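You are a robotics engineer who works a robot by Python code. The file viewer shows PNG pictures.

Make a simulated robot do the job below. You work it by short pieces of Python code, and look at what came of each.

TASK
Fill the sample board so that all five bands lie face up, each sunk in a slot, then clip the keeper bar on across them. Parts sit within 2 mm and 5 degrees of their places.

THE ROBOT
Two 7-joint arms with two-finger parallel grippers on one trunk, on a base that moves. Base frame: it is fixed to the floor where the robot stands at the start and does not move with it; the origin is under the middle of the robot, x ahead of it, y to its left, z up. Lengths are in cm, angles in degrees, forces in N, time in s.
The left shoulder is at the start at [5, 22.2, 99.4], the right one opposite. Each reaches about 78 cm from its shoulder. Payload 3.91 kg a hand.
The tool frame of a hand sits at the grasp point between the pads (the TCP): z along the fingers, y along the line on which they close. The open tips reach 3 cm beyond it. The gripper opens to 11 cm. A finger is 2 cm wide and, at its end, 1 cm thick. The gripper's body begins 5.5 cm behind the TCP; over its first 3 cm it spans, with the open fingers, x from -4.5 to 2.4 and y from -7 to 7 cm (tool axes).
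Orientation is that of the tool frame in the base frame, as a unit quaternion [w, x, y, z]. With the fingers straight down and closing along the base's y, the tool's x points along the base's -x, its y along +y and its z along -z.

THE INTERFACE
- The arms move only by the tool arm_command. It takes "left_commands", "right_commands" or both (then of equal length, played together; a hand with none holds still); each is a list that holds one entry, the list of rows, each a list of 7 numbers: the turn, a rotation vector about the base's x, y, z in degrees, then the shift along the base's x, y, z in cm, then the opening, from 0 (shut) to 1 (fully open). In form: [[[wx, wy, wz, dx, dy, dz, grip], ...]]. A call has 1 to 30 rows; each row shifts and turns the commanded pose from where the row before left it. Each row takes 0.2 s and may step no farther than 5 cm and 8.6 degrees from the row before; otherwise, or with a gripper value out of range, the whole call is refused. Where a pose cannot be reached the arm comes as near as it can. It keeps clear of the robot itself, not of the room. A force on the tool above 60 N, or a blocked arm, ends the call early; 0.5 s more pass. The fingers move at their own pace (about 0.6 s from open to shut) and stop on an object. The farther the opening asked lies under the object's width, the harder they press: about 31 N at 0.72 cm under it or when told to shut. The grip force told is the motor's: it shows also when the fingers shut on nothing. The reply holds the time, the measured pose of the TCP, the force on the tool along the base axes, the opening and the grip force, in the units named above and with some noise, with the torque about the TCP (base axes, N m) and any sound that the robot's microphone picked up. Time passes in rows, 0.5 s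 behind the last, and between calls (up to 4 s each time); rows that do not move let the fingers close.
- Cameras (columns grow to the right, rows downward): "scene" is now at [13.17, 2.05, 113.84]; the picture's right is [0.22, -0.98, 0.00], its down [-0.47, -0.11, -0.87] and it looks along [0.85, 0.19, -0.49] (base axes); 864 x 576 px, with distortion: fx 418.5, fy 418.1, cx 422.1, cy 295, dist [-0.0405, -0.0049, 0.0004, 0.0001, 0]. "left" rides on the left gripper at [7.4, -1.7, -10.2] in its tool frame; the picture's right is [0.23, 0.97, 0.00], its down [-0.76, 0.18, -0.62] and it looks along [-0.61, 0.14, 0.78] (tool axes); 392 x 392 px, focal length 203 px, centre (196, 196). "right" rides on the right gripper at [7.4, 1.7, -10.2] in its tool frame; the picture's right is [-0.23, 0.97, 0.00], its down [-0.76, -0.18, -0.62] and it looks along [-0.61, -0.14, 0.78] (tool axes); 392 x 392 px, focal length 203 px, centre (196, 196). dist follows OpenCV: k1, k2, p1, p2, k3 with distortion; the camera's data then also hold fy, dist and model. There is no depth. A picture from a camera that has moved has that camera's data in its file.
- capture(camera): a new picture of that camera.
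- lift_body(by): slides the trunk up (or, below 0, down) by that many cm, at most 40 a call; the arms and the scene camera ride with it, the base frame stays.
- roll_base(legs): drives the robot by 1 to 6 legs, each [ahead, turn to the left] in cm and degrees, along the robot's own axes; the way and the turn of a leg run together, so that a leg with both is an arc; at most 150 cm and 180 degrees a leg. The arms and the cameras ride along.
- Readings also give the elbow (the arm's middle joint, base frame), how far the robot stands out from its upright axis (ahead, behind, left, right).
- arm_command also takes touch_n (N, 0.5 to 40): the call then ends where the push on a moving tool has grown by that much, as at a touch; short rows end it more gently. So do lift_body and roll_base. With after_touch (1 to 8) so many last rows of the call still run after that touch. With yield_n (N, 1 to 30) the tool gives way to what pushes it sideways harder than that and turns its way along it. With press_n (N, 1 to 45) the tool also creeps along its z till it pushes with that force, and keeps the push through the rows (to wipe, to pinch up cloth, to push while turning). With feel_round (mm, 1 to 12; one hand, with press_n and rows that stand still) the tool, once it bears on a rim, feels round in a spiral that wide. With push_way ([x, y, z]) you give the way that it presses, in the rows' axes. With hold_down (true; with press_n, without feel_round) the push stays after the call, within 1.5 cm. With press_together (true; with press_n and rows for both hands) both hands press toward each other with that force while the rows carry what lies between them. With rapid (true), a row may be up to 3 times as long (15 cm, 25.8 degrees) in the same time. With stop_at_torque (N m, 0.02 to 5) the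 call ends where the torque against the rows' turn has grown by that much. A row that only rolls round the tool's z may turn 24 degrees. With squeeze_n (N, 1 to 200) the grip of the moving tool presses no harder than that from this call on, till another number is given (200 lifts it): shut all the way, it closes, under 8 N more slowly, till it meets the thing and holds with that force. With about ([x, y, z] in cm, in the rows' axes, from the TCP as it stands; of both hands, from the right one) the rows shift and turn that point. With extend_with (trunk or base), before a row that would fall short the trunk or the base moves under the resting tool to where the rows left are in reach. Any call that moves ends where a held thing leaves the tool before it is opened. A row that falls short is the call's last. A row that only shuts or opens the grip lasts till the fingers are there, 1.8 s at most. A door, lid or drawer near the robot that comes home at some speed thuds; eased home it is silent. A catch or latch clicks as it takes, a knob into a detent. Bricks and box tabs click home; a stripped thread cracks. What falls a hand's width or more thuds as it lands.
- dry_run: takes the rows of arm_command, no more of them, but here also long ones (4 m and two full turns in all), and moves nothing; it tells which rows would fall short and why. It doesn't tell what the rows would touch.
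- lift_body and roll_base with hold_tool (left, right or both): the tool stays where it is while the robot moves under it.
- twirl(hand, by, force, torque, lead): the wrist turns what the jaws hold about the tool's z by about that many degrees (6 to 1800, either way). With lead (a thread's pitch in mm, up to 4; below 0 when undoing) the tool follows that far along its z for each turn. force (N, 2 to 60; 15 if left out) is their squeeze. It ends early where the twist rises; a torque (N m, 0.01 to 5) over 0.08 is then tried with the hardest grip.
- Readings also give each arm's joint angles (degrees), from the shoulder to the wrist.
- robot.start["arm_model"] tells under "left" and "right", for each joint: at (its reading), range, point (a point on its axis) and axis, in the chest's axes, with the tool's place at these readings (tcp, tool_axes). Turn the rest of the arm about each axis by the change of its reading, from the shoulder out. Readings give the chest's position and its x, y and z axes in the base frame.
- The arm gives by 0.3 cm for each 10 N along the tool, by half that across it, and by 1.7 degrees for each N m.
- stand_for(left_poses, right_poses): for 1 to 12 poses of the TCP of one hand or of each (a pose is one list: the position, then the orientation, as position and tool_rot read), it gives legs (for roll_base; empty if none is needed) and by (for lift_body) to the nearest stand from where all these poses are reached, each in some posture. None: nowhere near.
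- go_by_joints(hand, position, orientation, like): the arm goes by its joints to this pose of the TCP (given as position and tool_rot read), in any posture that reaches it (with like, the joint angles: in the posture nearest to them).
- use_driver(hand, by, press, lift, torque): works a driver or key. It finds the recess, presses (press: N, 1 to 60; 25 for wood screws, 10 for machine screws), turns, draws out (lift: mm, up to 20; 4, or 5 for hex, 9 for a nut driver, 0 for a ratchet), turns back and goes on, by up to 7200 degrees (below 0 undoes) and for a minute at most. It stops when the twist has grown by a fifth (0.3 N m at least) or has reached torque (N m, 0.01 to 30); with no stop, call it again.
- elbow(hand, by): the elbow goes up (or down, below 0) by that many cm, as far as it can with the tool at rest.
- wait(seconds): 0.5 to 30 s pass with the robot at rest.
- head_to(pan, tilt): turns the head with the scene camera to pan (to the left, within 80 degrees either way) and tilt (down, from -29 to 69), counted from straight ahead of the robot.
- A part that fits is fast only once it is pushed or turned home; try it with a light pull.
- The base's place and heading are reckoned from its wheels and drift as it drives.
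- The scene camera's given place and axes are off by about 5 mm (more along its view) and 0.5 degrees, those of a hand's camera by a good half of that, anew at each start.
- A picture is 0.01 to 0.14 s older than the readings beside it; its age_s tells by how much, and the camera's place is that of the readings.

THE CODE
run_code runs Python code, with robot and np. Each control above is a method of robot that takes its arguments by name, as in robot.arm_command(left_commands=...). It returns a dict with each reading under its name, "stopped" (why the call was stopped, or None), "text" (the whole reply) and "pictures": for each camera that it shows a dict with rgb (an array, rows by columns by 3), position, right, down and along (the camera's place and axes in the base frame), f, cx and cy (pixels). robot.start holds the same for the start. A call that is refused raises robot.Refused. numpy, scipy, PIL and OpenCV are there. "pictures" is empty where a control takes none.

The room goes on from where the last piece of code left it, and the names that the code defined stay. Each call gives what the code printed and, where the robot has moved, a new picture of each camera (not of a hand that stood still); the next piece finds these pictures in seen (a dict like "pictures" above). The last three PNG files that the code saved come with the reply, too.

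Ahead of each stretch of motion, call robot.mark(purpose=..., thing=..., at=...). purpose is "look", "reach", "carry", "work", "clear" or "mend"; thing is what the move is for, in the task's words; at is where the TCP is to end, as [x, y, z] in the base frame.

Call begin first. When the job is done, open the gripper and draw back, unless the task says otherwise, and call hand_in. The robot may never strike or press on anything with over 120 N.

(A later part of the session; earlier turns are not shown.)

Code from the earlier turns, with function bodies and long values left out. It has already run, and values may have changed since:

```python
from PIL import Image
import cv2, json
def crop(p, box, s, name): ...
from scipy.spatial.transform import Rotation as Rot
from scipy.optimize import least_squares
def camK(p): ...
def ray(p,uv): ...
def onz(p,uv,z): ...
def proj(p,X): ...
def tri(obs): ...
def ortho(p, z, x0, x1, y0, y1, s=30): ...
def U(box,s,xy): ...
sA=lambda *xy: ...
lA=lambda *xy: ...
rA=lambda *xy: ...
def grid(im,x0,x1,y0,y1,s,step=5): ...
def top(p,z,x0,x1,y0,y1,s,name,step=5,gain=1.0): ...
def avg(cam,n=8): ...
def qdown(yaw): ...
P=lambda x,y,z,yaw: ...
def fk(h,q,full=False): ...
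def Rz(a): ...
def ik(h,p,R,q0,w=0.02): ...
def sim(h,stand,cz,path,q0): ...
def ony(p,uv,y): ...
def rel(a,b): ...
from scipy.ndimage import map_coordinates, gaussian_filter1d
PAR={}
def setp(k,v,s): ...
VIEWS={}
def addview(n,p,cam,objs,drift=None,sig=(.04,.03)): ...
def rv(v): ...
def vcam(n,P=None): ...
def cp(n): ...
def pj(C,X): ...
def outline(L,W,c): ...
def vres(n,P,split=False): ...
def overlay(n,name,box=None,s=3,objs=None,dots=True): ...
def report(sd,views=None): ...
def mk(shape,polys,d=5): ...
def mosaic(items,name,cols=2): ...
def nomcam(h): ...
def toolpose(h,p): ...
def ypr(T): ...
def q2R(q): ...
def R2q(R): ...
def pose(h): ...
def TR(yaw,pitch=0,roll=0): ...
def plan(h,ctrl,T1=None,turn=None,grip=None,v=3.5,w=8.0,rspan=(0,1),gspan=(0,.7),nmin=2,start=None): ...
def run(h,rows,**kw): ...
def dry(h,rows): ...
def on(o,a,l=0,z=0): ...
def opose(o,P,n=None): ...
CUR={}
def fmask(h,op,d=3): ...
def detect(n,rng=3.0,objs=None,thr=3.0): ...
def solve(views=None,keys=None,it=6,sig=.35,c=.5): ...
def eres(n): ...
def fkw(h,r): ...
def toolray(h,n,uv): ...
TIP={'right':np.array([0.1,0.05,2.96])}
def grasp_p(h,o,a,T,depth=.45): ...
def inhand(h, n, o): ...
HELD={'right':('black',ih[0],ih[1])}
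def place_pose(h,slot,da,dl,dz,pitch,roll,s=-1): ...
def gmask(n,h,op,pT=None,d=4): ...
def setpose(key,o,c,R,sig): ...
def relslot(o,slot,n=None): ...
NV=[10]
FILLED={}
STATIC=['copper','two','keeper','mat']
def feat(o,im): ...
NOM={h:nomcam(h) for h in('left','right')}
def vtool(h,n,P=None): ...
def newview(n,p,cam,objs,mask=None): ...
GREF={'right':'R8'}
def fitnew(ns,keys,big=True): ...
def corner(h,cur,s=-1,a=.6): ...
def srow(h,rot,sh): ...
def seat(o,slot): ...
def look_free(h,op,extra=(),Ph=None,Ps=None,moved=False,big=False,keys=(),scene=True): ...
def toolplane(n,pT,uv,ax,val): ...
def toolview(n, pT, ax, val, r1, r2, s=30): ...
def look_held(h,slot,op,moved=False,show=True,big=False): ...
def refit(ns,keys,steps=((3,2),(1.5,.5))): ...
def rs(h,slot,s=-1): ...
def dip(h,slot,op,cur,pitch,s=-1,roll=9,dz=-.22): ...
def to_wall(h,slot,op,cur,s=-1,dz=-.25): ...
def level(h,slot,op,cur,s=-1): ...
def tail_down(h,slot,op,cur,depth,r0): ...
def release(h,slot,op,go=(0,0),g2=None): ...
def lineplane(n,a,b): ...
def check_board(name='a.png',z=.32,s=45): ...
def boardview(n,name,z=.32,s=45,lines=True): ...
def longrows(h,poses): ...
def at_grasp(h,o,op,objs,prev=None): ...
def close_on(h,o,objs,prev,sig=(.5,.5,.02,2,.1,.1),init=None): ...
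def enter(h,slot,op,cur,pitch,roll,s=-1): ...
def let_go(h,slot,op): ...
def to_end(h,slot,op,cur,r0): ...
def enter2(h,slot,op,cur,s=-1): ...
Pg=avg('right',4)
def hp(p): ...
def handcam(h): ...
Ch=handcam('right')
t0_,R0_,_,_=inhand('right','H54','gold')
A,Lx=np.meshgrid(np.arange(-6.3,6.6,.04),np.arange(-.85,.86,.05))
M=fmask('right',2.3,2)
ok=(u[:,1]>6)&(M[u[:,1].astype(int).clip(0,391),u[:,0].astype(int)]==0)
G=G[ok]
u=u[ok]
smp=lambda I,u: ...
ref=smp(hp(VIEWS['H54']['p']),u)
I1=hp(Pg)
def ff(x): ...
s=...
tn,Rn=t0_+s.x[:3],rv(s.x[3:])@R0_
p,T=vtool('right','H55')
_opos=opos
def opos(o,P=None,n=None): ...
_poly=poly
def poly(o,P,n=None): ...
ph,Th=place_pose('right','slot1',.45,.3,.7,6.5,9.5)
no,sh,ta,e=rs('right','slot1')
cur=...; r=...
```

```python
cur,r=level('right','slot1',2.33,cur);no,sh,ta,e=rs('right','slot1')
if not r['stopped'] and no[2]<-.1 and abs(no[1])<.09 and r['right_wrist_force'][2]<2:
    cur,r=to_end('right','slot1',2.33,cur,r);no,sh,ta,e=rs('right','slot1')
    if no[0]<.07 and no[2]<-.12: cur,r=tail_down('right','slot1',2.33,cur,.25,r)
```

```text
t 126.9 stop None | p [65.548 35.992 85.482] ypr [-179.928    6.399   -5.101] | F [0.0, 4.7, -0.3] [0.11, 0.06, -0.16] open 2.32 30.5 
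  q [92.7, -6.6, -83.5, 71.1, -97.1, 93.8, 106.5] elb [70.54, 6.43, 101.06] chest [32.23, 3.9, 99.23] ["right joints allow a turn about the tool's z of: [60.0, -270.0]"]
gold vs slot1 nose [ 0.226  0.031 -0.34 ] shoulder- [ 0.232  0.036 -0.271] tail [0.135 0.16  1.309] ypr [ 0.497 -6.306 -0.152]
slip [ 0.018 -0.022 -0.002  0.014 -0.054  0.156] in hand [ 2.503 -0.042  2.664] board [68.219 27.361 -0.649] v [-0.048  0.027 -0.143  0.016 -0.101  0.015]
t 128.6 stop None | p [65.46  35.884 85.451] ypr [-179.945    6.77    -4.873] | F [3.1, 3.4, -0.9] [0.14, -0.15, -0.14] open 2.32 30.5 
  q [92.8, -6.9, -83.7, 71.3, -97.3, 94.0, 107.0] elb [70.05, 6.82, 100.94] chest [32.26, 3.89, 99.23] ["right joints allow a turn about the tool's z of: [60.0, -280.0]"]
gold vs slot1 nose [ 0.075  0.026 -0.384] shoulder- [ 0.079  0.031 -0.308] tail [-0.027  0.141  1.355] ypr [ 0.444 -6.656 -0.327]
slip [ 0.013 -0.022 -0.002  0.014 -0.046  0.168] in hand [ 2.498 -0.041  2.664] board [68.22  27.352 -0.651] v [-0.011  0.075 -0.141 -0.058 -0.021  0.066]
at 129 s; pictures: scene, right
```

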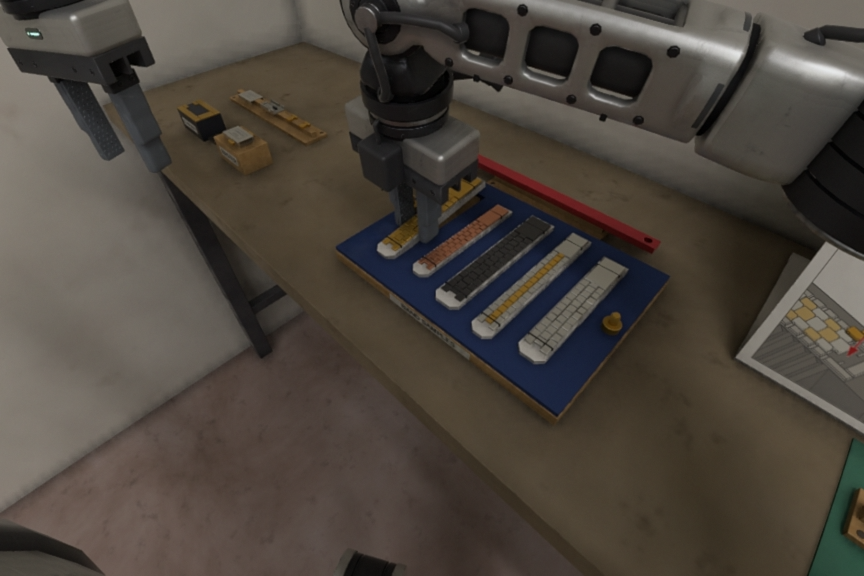

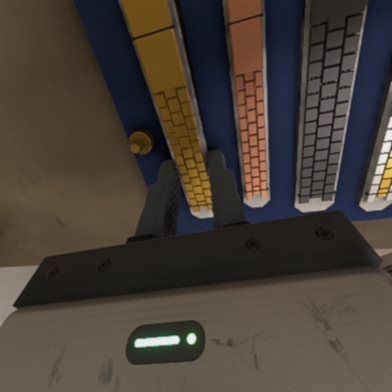

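```python
cur,r=tail_down('right','slot1',2.33,cur,.27,r)
```

```text
t 130.4 stop None | p [65.772 35.94  85.008] ypr [179.847   0.199  -4.647] | F [1.1, -1.1, 0.1] [-0.09, -0.05, -0.03] open 2.32 31.0 
  q [90.9, -6.2, -81.5, 67.8, -93.7, 93.7, 103.6] elb [70.28, 5.78, 99.99] chest [32.24, 3.86, 99.24] ["right joints allow a turn about the tool's z of: [70.0, -270.0]"]
gold vs slot1 nose [ 0.044  0.042 -0.183] shoulder- [ 0.048  0.044 -0.168] tail [ 0.044  0.09  -0.106] ypr [ 0.184 -0.295 -0.567]
slip [ 0.011 -0.022 -0.002  0.004 -0.005  0.203] in hand [ 2.496 -0.04   2.662] board [68.202 27.36  -0.623] v [-0.169  0.108 -0.079 -0.03   0.036 -0.067]
at 130 s; pictures: scene, right, a.png, b.png
```

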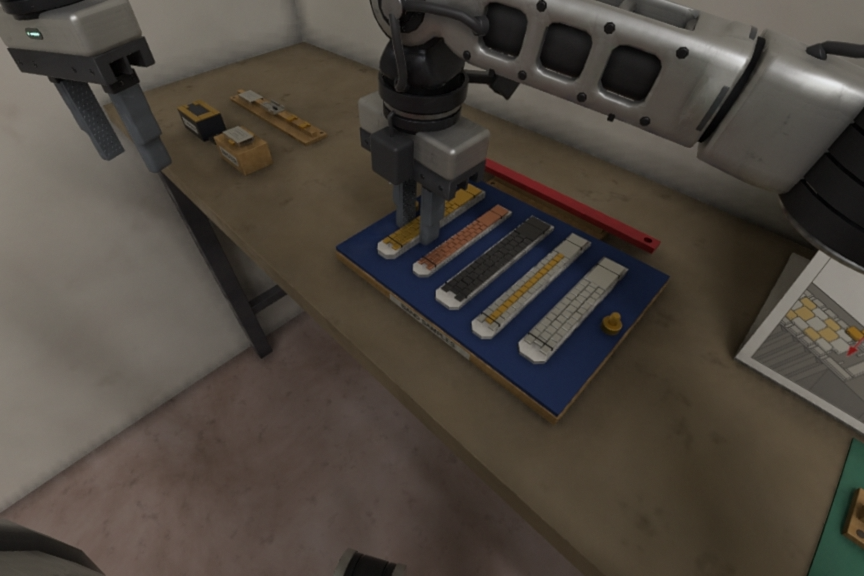

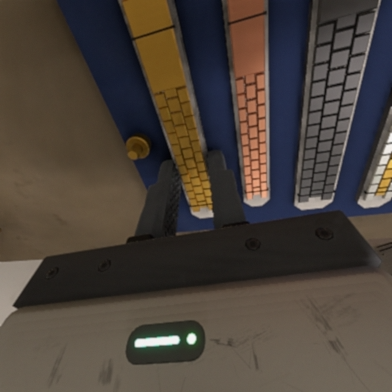

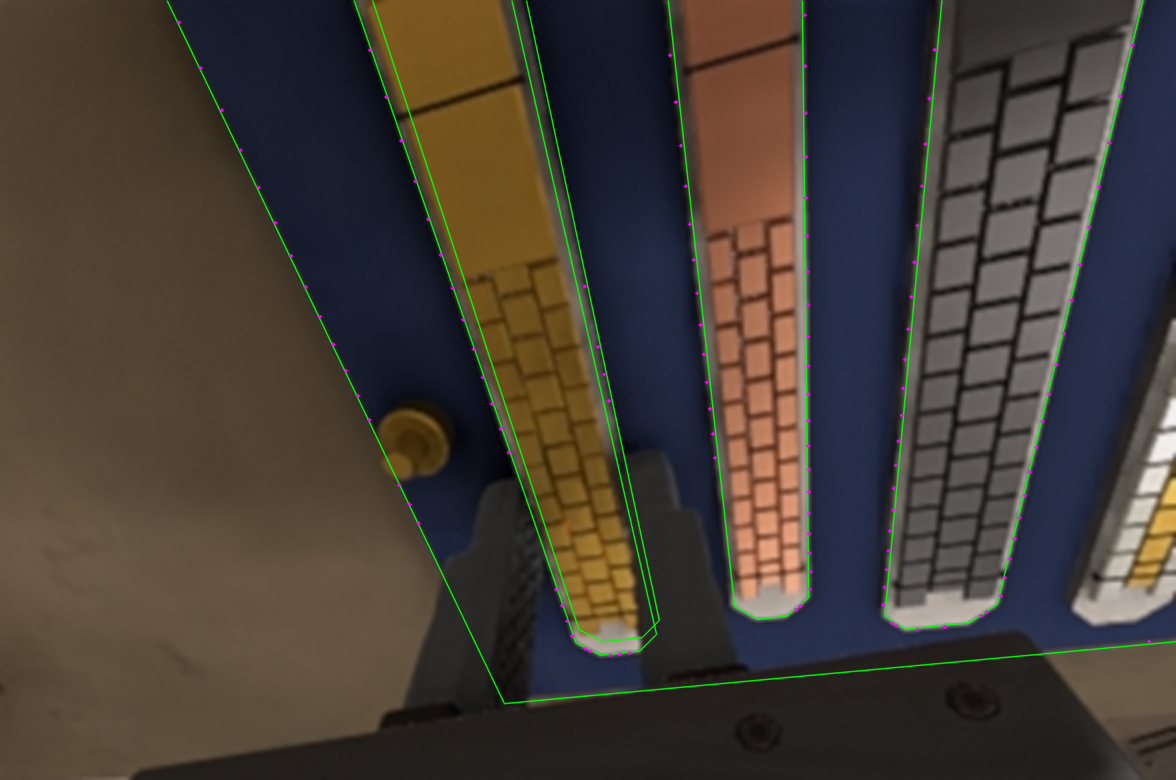

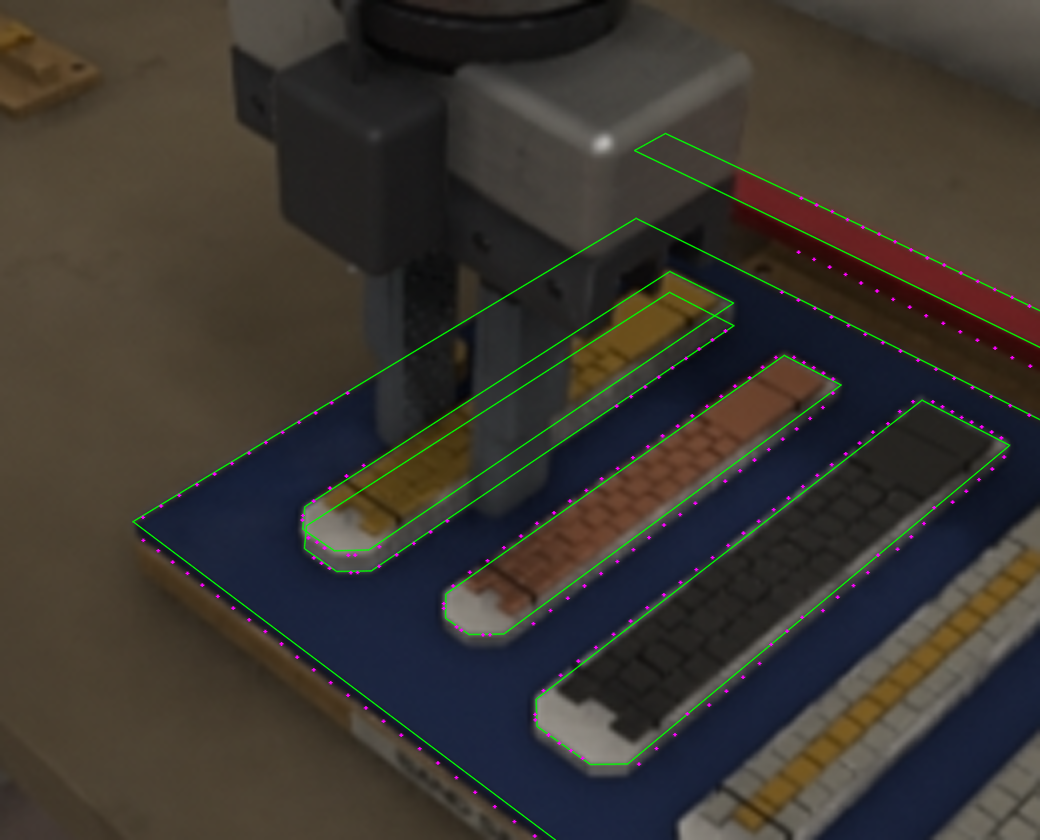

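```python
r=run('right',[srow('right',[0,.12,-.02],[-.005,-.006,-.02])]*3,touch_n=4,about=corner('right',cur,0,0).tolist())
cur=look_held('right','slot1',2.33,show=False)
def patch(n,c,R,half=1.5,s=110):
    a=half-(np.arange(int(2*half*s))+.5)/s;Lx,A=np.meshgrid(a,a)
    uv=pj(vcam(n),np.c_[A.ravel(),Lx.ravel(),np.zeros(A.size)]@R.T+c).reshape(A.shape+(2,)).astype(np.float32)
    im=np.clip(cv2.remap(VIEWS[n]['p']['rgb'],uv[...,0],uv[...,1],cv2.INTER_CUBIC)*1.5,0,255).astype(np.uint8)
    cv2.putText(im,n,(3,14),0,.5,(255,255,255),1);return im
def ring(im,rs_,half=1.5,s=110,col=(0,255,0)):
    for r_ in rs_:
        for t in np.arange(0,6.28,.393): cv2.circle(im,(int(half*s+r_*s*np.cos(t)),int(half*s+r_*s*np.sin(t))),1,col,-1)
    return im
def pinp(n,s_,z,rr):
    cb,Rb=opos('board',PAR,n);return ring(patch(n,cb+Rb@[0,s_*12.2,z],Rb),rr)
print([n for n in VIEWS if n.startswith('H')])
hl='H%d'%NV[0]
vs=[('H21',-1),('H27',-1),('H34',-1),('H16',-1),(hl,1),('H32',1),('S51',1),('S56',-1)]
ims=[pinp(n,s_,1.55,[.3]) for n,s_ in vs];Image.fromarray(np.vstack([np.hstack(ims[:4]),np.hstack(ims[4:])])).save('a.png')
ims=[pinp(n,s_,.65,[.7]) for n,s_ in vs];Image.fromarray(np.vstack([np.hstack(ims[:4]),np.hstack(ims[4:])])).save('b.png')
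def holep(n,s_):
    c,R=opos('keeper',PAR,n);return ring(patch(n,c+R@[s_*12.2,0,0],R@Rz(-90)),[.35])
ims=[holep(n,s_) for n,s_ in(('S5',1),('S5',-1),('R3',1),('R3',-1),('S56',-1),('S4',-1),('S3',-1),('S51',1))];Image.fromarray(np.vstack([np.hstack(ims[:4]),np.hstack(ims[4:])])).save('c.png')
print(PAR['keeper'],PAR['board'])
```

```text
t 131.8 stop stopped in row 3 (right hand): the force on the tool changed by as much as was asked; the commanded pose now lies on the row's line, as far along as the tool got | p [65.639 35.758 85.19 ] ypr [179.729  -0.076  -5.002] | F [3.2, 1.0, -0.7] [-0.04, -0.09, -0.05] open 2.32 31.0 
  q [90.7, -5.7, -81.3, 68.4, -93.7, 93.3, 103.8] elb [70.86, 6.04, 99.97] chest [32.25, 3.87, 99.23] ["right joints allow a turn about the tool's z of: [70.0, -270.0]", "stopped in row 3 (right hand): the force on the tool changed by as much as was asked; the commanded pose now lies on the row's line, as far along as the tool got"]
gold vs slot1 nose [ 0.024  0.037 -0.156] shoulder- [ 0.026  0.038 -0.152] tail [ 0.024  0.06  -0.157] ypr [ 0.087  0.006 -0.194]
slip [ 0.022 -0.023 -0.005  0.002  0.052  0.246] in hand [ 2.508 -0.039  2.657] board [68.202 27.36  -0.623] v [-0.085  0.071 -0.029 -0.193 -0.174  0.032]
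['H12', 'H13', 'H14', 'H15', 'H16', 'H17', 'H18', 'H19', 'H20', 'H21', 'H22', 'H23', 'H24', 'H25', 'H26', 'H27', 'H28', 'H29', 'H31', 'H32', 'H33', 'H34', 'H35', 'H36', 'H37', 'H38', 'H39', 'H40', 'H41', 'H43', 'H44', 'H45', 'H46', 'H47', 'H48', 'H49', 'H50', 'H52', 'H53', 'H54', 'H55', 'Hg', 'H57', 'H58', 'H59', 'H60', 'H61', 'H62', 'H63', 'H64']
[81.534 29.696 82.031 88.52  26.502  1.548  0.751 -0.   ] [64.258 26.629 81.773 -1.525 19.814 26.835  0.481]
at 132 s; pictures: scene, a.png, b.png, c.png
```

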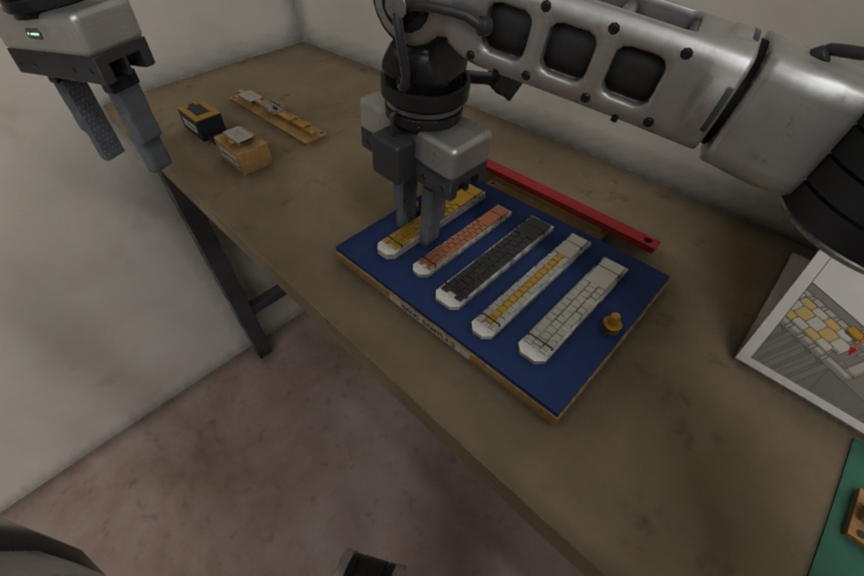

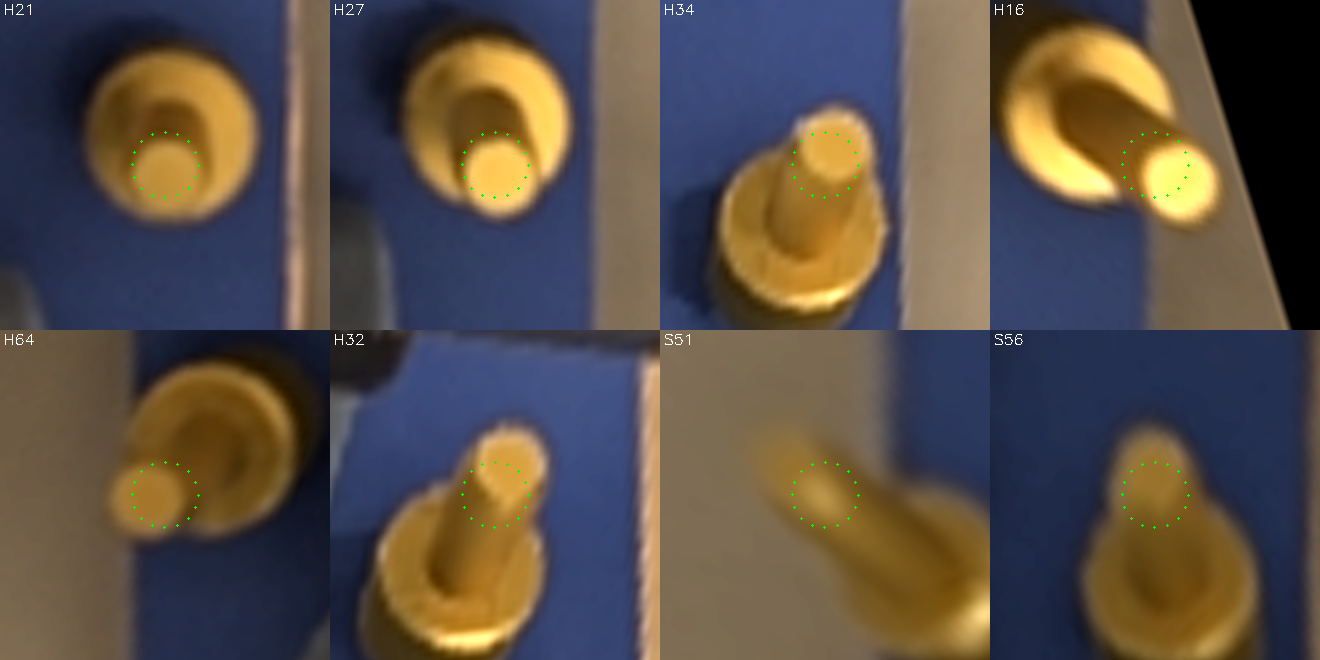

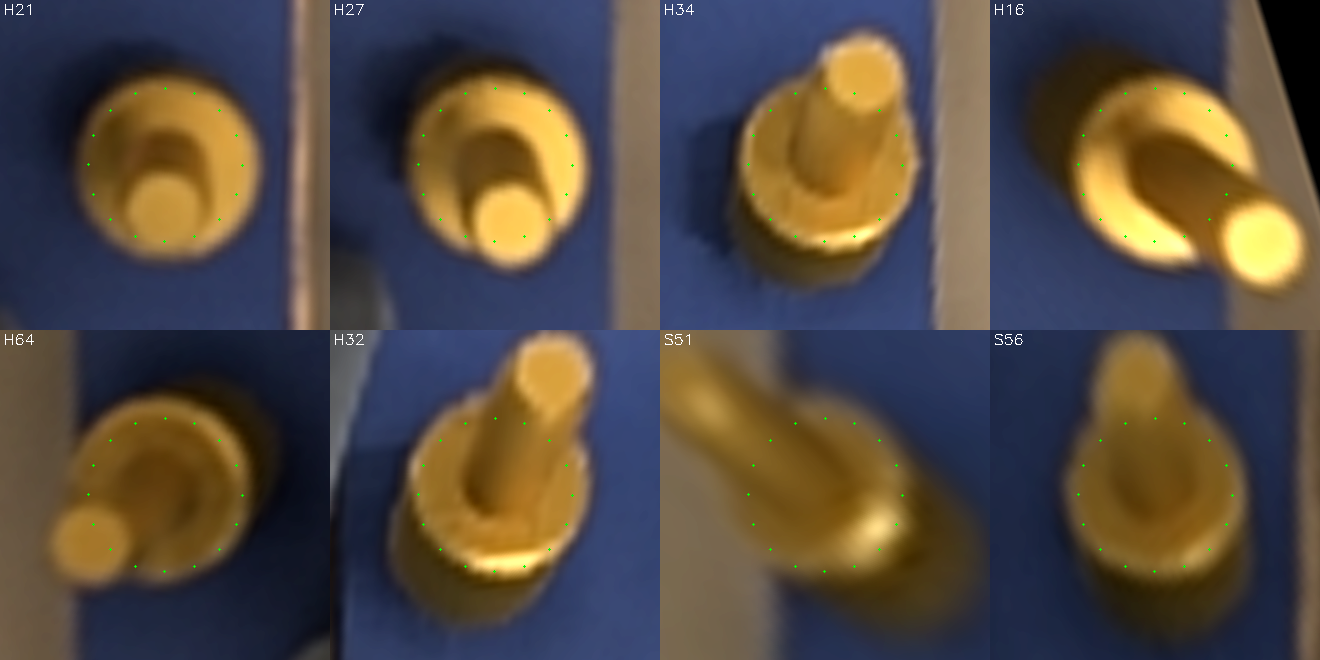

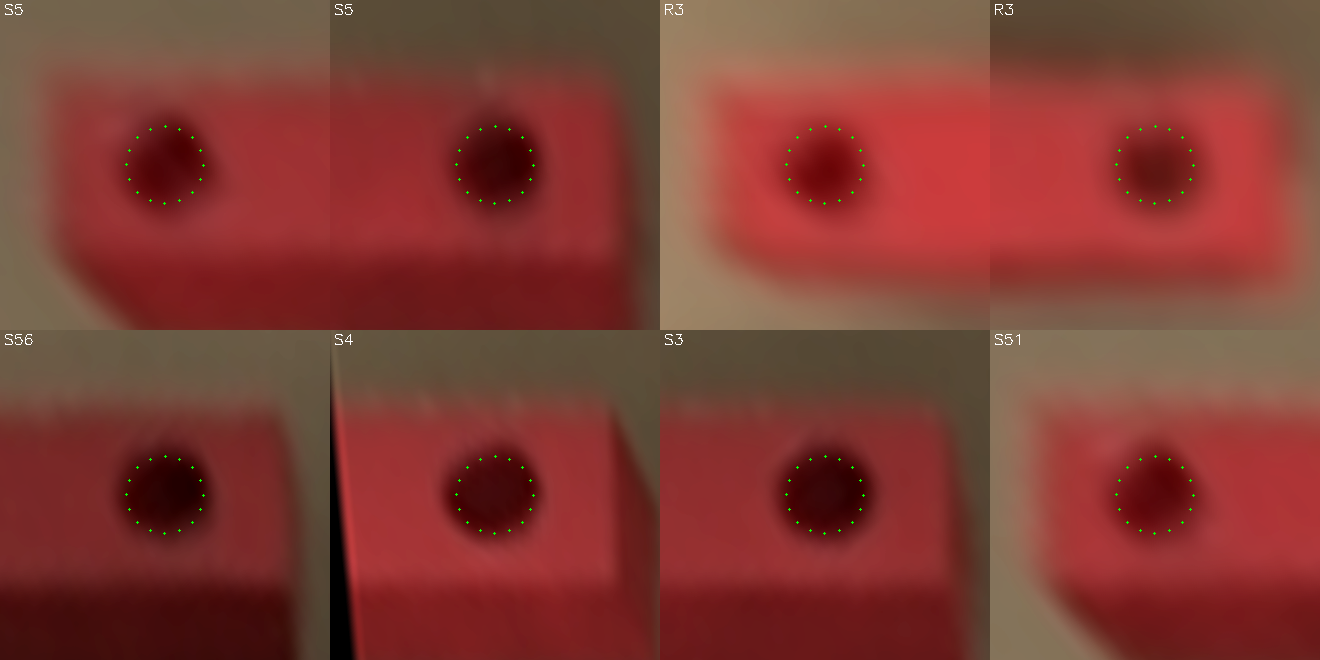

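```python
r=let_go('right','slot1',2.33);assert r['right_opening']>2.7
setp('seat_gold',[PAR['slot1'][0],PAR['slot1'][1],.32,0,0,0],[.03,.02,.03,.1,.1,.1]);CUR['gold']='seat_gold'
ck,Rk=opos('keeper');Tk=TR(PAR['mvKp'][3]-180);gk=ck+[0,0,-.58]-Tk@TIP['right'];p0,_=pose('right');print(gk)
rows=plan('right',[p0+[0,-.2,4],p0+[2,-1,5.5],gk+[-2,.5,6],gk+[0,0,5.5],gk+[0,0,3.5]],Tk,turn=90,grip=.29,rspan=(.15,.93),v=2.5)
d=robot.dry_run(right_commands=[rows])['text'];print(d,len(rows));assert d.startswith('every row')
robot.mark(purpose='reach',thing='keeper bar',at=gk.tolist())
r=run('right',rows)
STATIC[:]=['keeper','copper','black','gold','two','silver']
nh,ns=look_free('right',r['right_opening'],moved=True)
ih=inhand('right',nh,'keeper');print(ih[0],ih[1],PAR[CUR['board']]);eres(nh);overlay(nh,'a.png',(0,0,392,260),3);boardview(ns,'b.png')
```

```text
t 132.9 stop None | p [65.782 35.969 85.07 ] ypr [179.968  -0.055  -5.069] | F [1.1, 1.3, 3.5] [-0.03, -0.04, 0.01] open 2.94 0.1 
  q [90.8, -6.0, -81.3, 68.1, -93.7, 93.3, 103.7] elb [70.61, 5.85, 100.06] chest [32.23, 3.86, 99.24] ["right joints allow a turn about the tool's z of: [70.0, -270.0]"]
[81.471 29.803 84.501]
every row is in reach 16
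t 136.5 stop None | p [81.395 29.587 87.798] ypr [-91.436  -0.383   0.065] | F [-0.1, 0.0, 0.1] [0.02, -0.01, 0.01] open 3.25 0.1 
  q [94.8, 2.2, -81.6, 48.9, -92.1, 100.0, -12.0] elb [72.84, 2.64, 102.17] chest [32.24, 3.88, 99.23] ["right joints allow a turn about the tool's z of: [180.0, -160.0]"]
[0.306 0.086 5.637] [[ 1.    -0.    -0.005]
 [-0.    -1.     0.002]
 [-0.005 -0.002 -1.   ]] [68.239 27.358  0.    -0.657  0.    -0.   ]
H65 {'board': [-0.29, 0.2, nan, 0.77, nan, nan], 'keeper': [nan, -0.11, nan, nan, nan, 0.1], 'copper': [0.37, 0.1, nan, nan, nan, -0.11], 'black': [0.24, 0.09, -0.42, -0.22, 0.06, 0.01], 'gold': [0.44, -0.33, nan, nan, nan, -0.01], 'two': [nan, 0.13, -0.45, -0.18, 0.0, -0.02]}
at 136 s; pictures: scene, right, a.png, b.png
```

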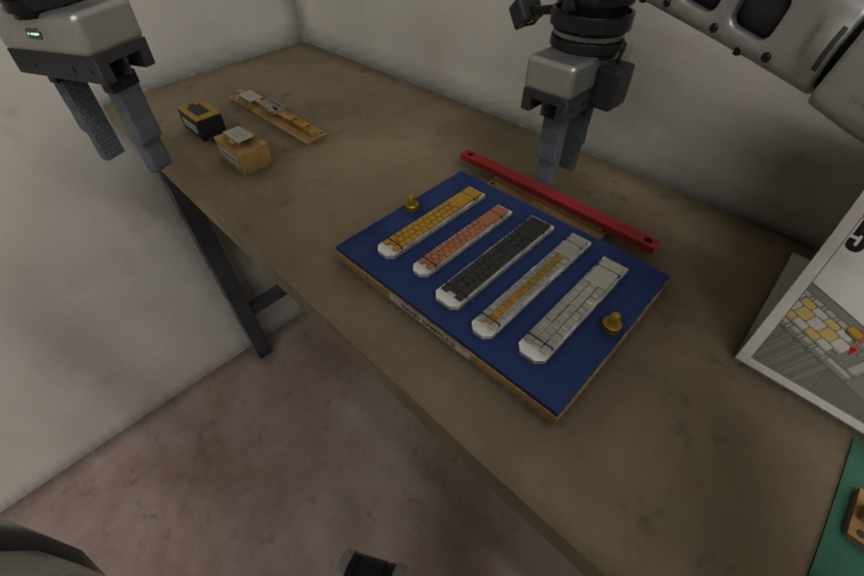

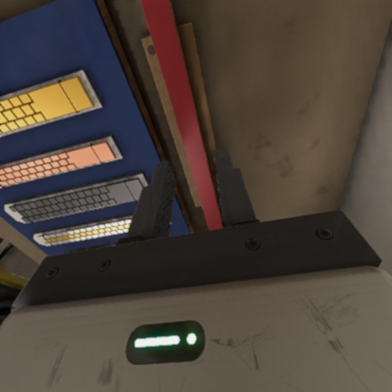

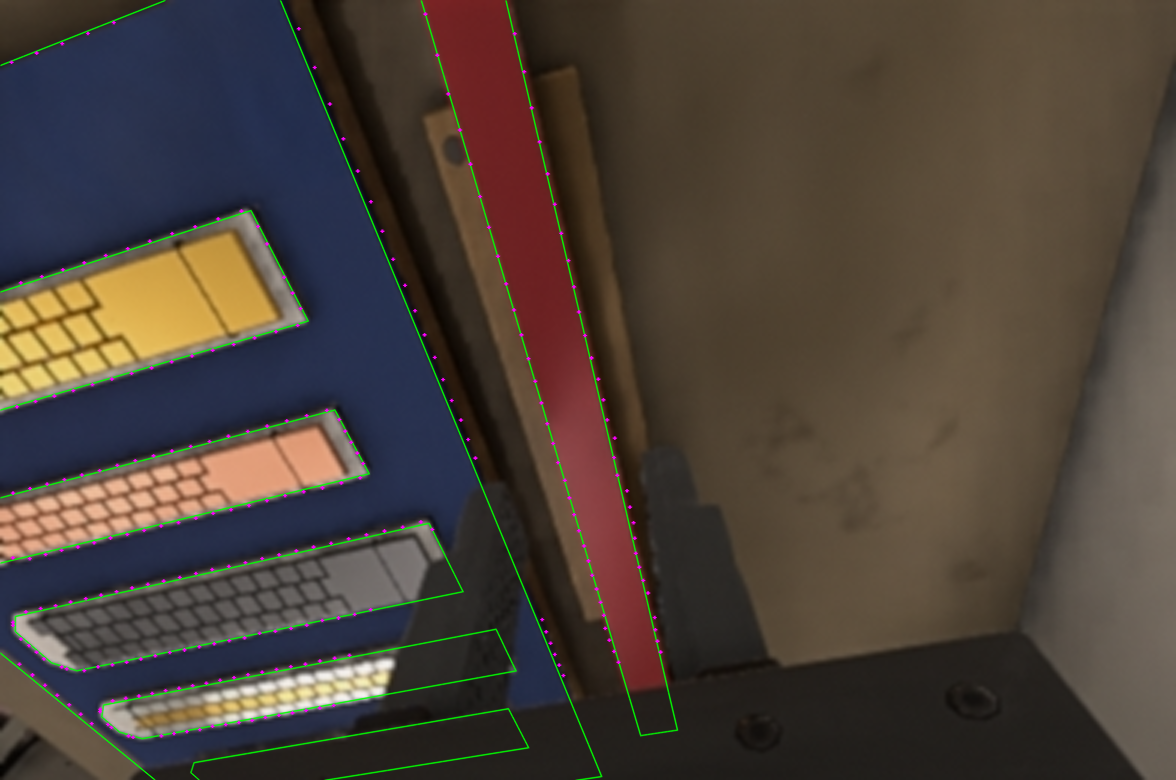

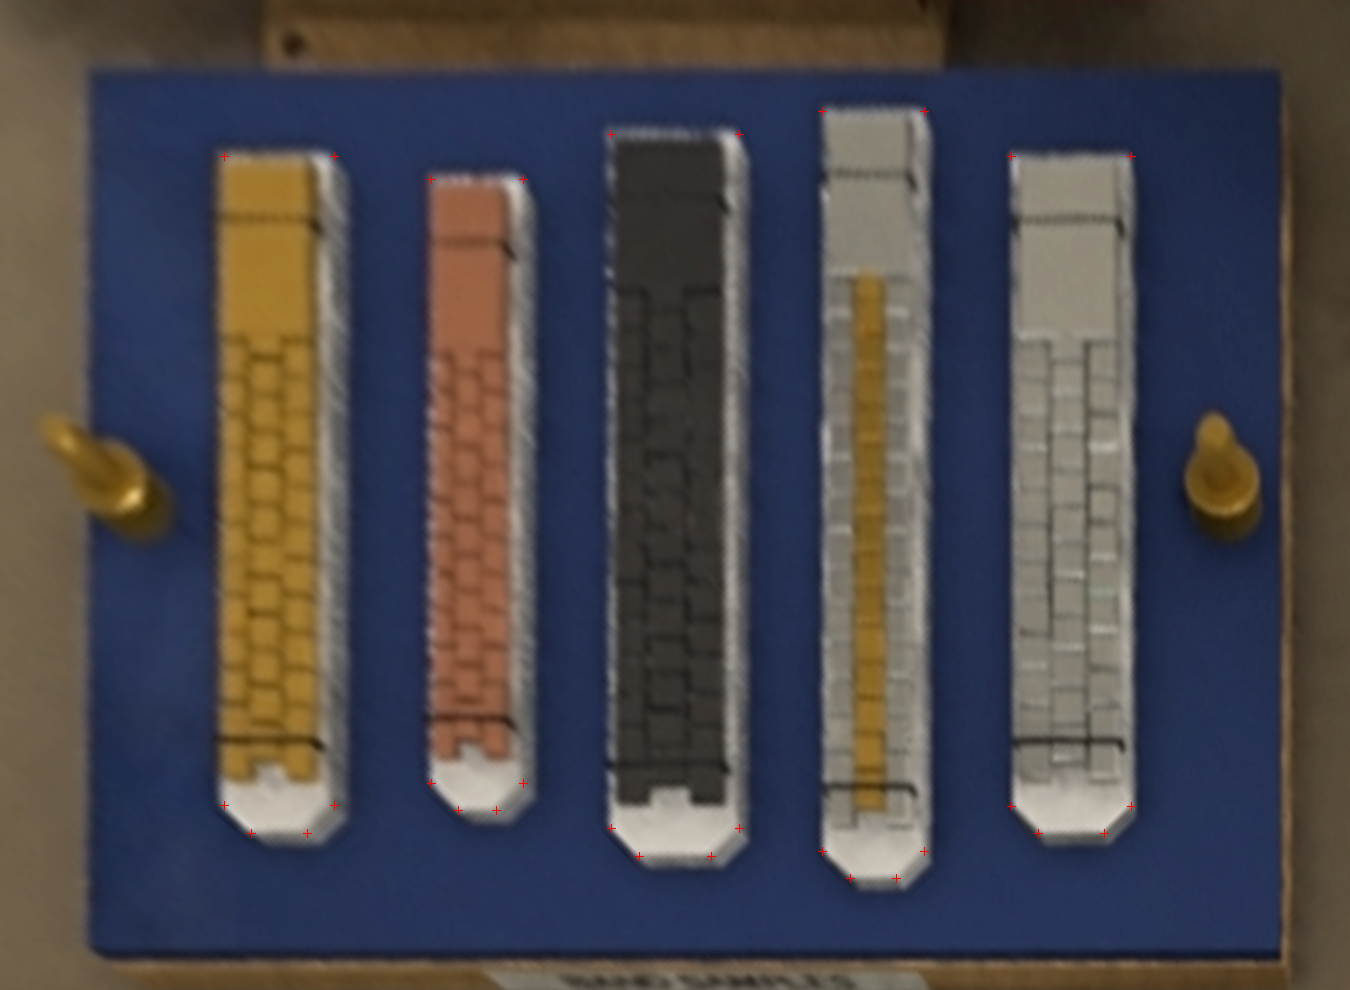

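```python
gk=ck+[0,0,-.56]-Tk@TIP['right']
r=run('right',plan('right',[gk+[0,0,1.5],gk],Tk,grip=.235,v=1.1,gspan=(0,.6),start=vtool('right',nh)))
nh,ns=look_free('right',r['right_opening'])
ih=inhand('right',nh,'keeper');print(ih[0],ih[1]);eres(nh)
if 2.28<ih[0][2]<2.7 and abs(ih[0][1])<.25:
    r=run('right',[[0,0,0,0,0,0,0.]]*2)
    setp('g_keeper',PAR['mvKp'],[.5,.5,.02,2,.1,.1]);CUR['keeper']='g_keeper'
    nh,ns=look_free('right',r['right_opening'],keys=['g_keeper'])
    ih=inhand('right',nh,'keeper');print(ih[0],ih[1],PAR['g_keeper']);GREF['right']=nh;HELD['right']=('keeper',ih[0],ih[1]);STATIC.remove('keeper')
    overlay(nh,'a.png',(0,0,392,260),3);overlay(ns,'b.png',(440,120,680,280),5)
```

```text
t 137.9 stop None | p [81.524 29.804 84.58 ] ypr [-91.44   -0.077  -0.34 ] | F [0.4, -0.1, 0.1] [0.02, 0.0, -0.02] open 2.59 0.0 
  q [91.7, 2.1, -82.8, 48.7, -93.2, 96.8, -12.2] elb [73.1, 2.69, 100.17] chest [32.23, 3.87, 99.23] ["right joints allow a turn about the tool's z of: [180.0, -160.0]"]
[-0.134 -0.071  2.541] [[ 1.    -0.002  0.001]
 [-0.002 -1.    -0.003]
 [ 0.001  0.003 -1.   ]]
H66 {'board': [-0.07, 0.37, nan, 0.87, nan, nan], 'keeper': [nan, -0.01, nan, nan, nan, 0.23], 'copper': [0.45, 0.19, nan, nan, nan, -0.16], 'black': [nan, 0.19, nan, nan, -0.19, 0.14], 'gold': [nan, -0.34, nan, nan, nan, -0.01], 'two': [nan, 0.2, -0.46, -0.18, nan, nan]}
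t 138.6 stop None | p [81.533 29.804 84.56 ] ypr [-91.437  -0.076  -0.346] | F [0.3, 0.5, 0.1] [-0.03, 0.0, -0.02] open 1.47 31.3 
  q [91.7, 2.1, -82.8, 48.7, -93.2, 96.7, -12.3] elb [73.1, 2.69, 100.17] chest [32.24, 3.87, 99.23] ["right joints allow a turn about the tool's z of: [180.0, -160.0]"]
[-0.128  0.009  2.48 ] [[ 1.    -0.002  0.   ]
 [-0.002 -1.    -0.004]
 [ 0.     0.004 -1.   ]] [81.57  29.836  0.02  88.602 -0.01   0.003]
at 139 s; pictures: scene, right, a.png, b.png
```

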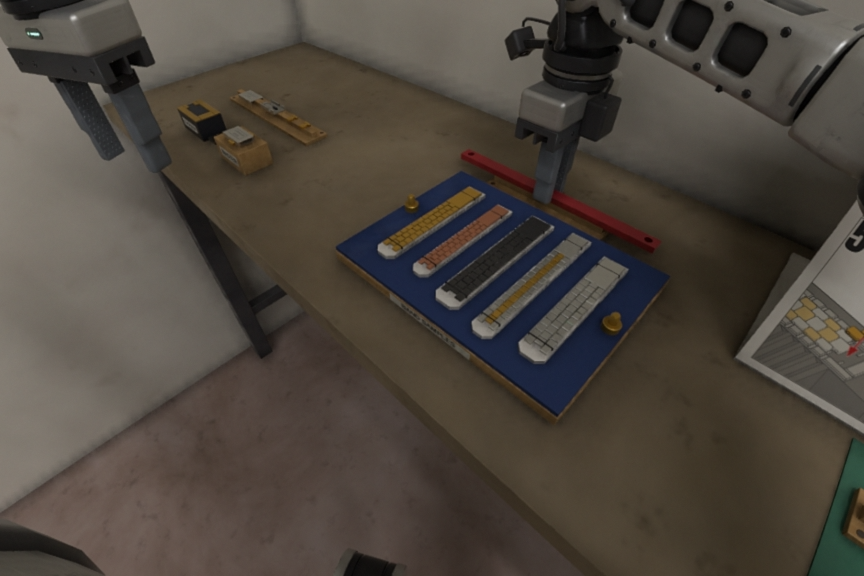

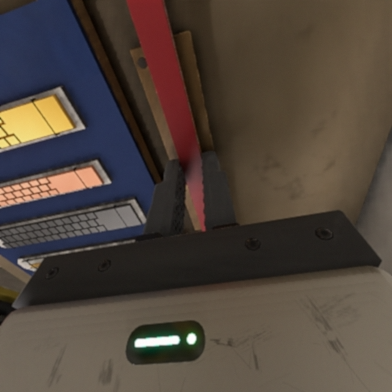

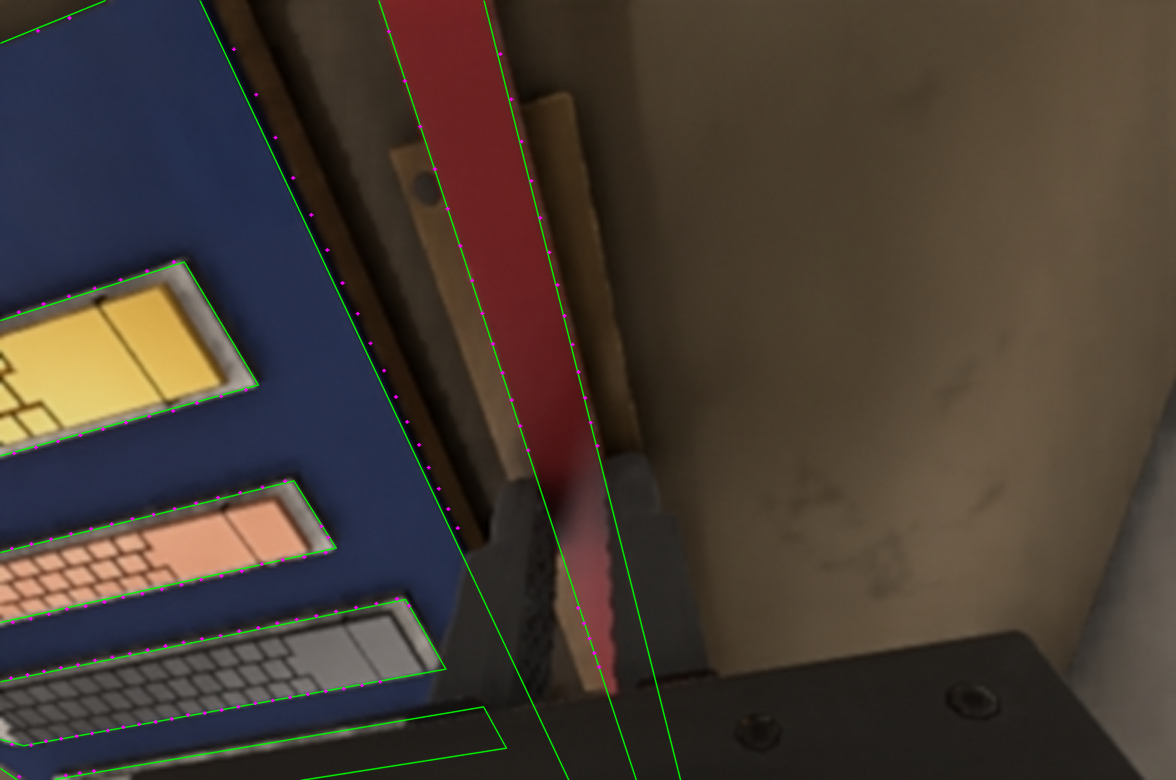

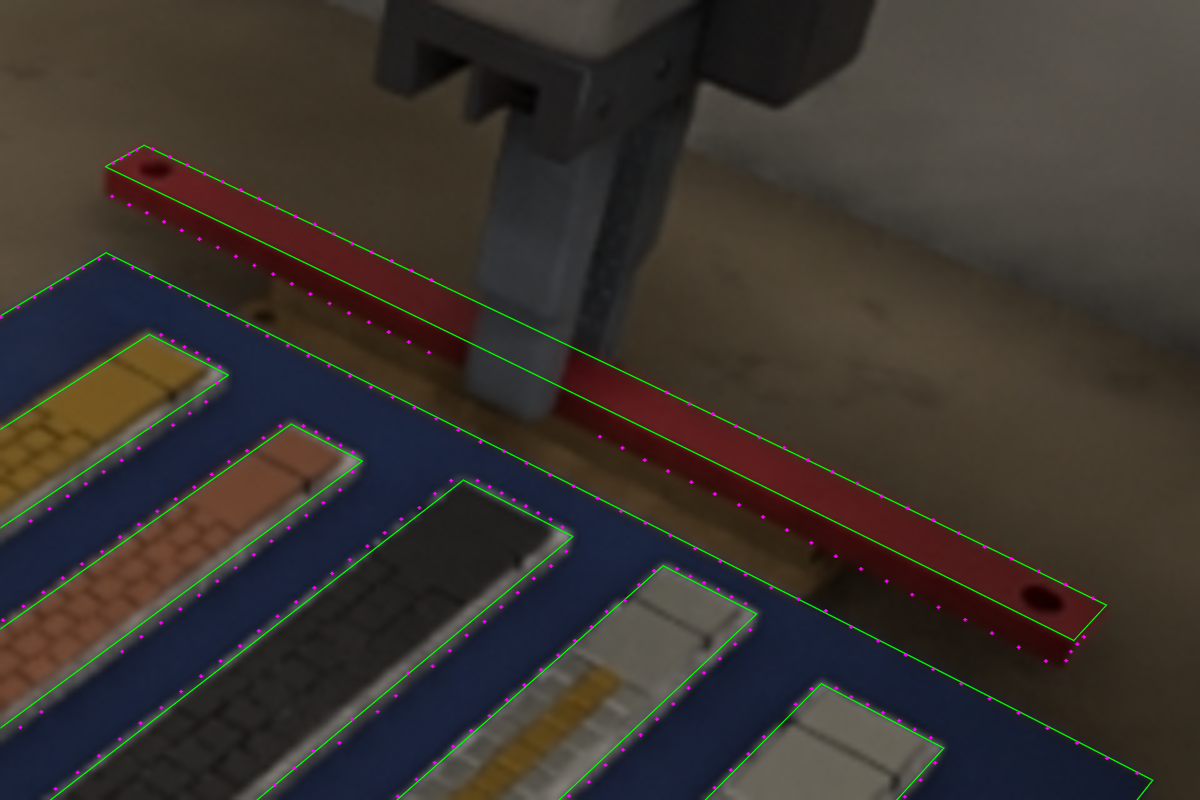

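```python
def keeper_pose(dz,dx=0,dy=0,tilt=0):
    o,t,Rh=HELD['right'];cb,Rb=opos('board');Ro=Rb@rv([tilt,0,0])@Rz(90);T=Ro@Rh.T
    return cb+Rb@[dx,dy,dz+.78]-T@t,T
def relpins(n=None):
    c,R=opos('keeper',PAR,n);cb,Rb=opos('board',PAR,n);out=[Rb.T@(c+R@[s_*12.2,0,-.78]-cb)-[0,s_*12.2,0] for s_ in(1,-1)]
    print('left hole',out[0],'right hole',out[1],'ypr',Rot.from_matrix(Rb.T@R@Rz(-90)).as_euler('ZYX',degrees=True));return out
ph,Th=keeper_pose(2.5);p0,_=pose('right')
rows=plan('right',[p0+[0,0,3.5],p0+[-2,-.4,5],ph+[2,.4,2],ph+[0,0,1.5],ph],Th,v=2.0,rspan=(.2,.8))
d=robot.dry_run(right_commands=[rows])['text'];print(d,len(rows));assert d.startswith('every row')
robot.mark(purpose='carry',thing='keeper bar',at=keeper_pose(.65)[0].tolist())
r=run('right',rows)
cur=look_held('right',None,1.47,moved=True);relpins();eres('H%d'%NV[0]);eres('S%d'%NV[0])
```

```text
every row is in reach 12
t 141.4 stop None | p [68.235 27.575 87.83 ] ypr [-90.878   0.04   -0.18 ] | F [0.4, 0.5, -0.6] [-0.01, 0.01, -0.01] open 1.47 31.3 
  q [95.3, 8.4, -82.4, 84.4, -85.5, 98.7, 17.3] elb [74.29, -0.28, 102.32] chest [32.2, 4.02, 99.15] ["right joints allow a turn about the tool's z of: [150.0, -190.0]"]
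slip [ 0.039 -0.02  -0.011 -0.024  0.165  0.174] in hand [-0.089 -0.011  2.469] board [68.186 27.346 -0.617] v [ 0.237  0.298  0.235  0.108 -0.175  0.108]
left hole [0.12  0.154 2.658] right hole [-0.025  0.154  2.641] ypr [-0.34   0.374  0.039]
H68 {'board': [-0.28, nan, nan, 0.26, nan, nan], 'keeper': [nan, -0.08, nan, nan, nan, 0.14], 'copper': [0.25, 0.19, -0.17, -0.4, -0.4, -0.15], 'black': [0.17, 0.08, -0.18, -0.42, -0.22, 0.14], 'gold': [0.26, -0.21, -0.29, -0.16, -0.19, 0.08], 'two': [0.12, 0.13, -0.28, -0.59, -0.54, 0.08], 'silver': [0.08, 0.08, nan, nan, nan, nan]}
S68 {'board': [0.06, 0.15, nan, -0.01, nan, 0.06], 'keeper': [-0.23, -0.11, nan, -0.1, nan, -0.01], 'copper': [nan, -0.28, -0.28, 0.26, nan, -0.29], 'black': [-0.24, -0.31, -0.18, 0.28, nan, -0.22], 'gold': [nan, -0.35, -0.34, -0.27, nan, -0.29], 'two': [-0.17, -0.03, 0.08, 0.26, 0.31, -0.17], 'silver': [-0.17, -0.07, 0.1, 0.33, 0.28, -0.18]}
at 141 s; pictures: scene, right, a.png, b.png
```

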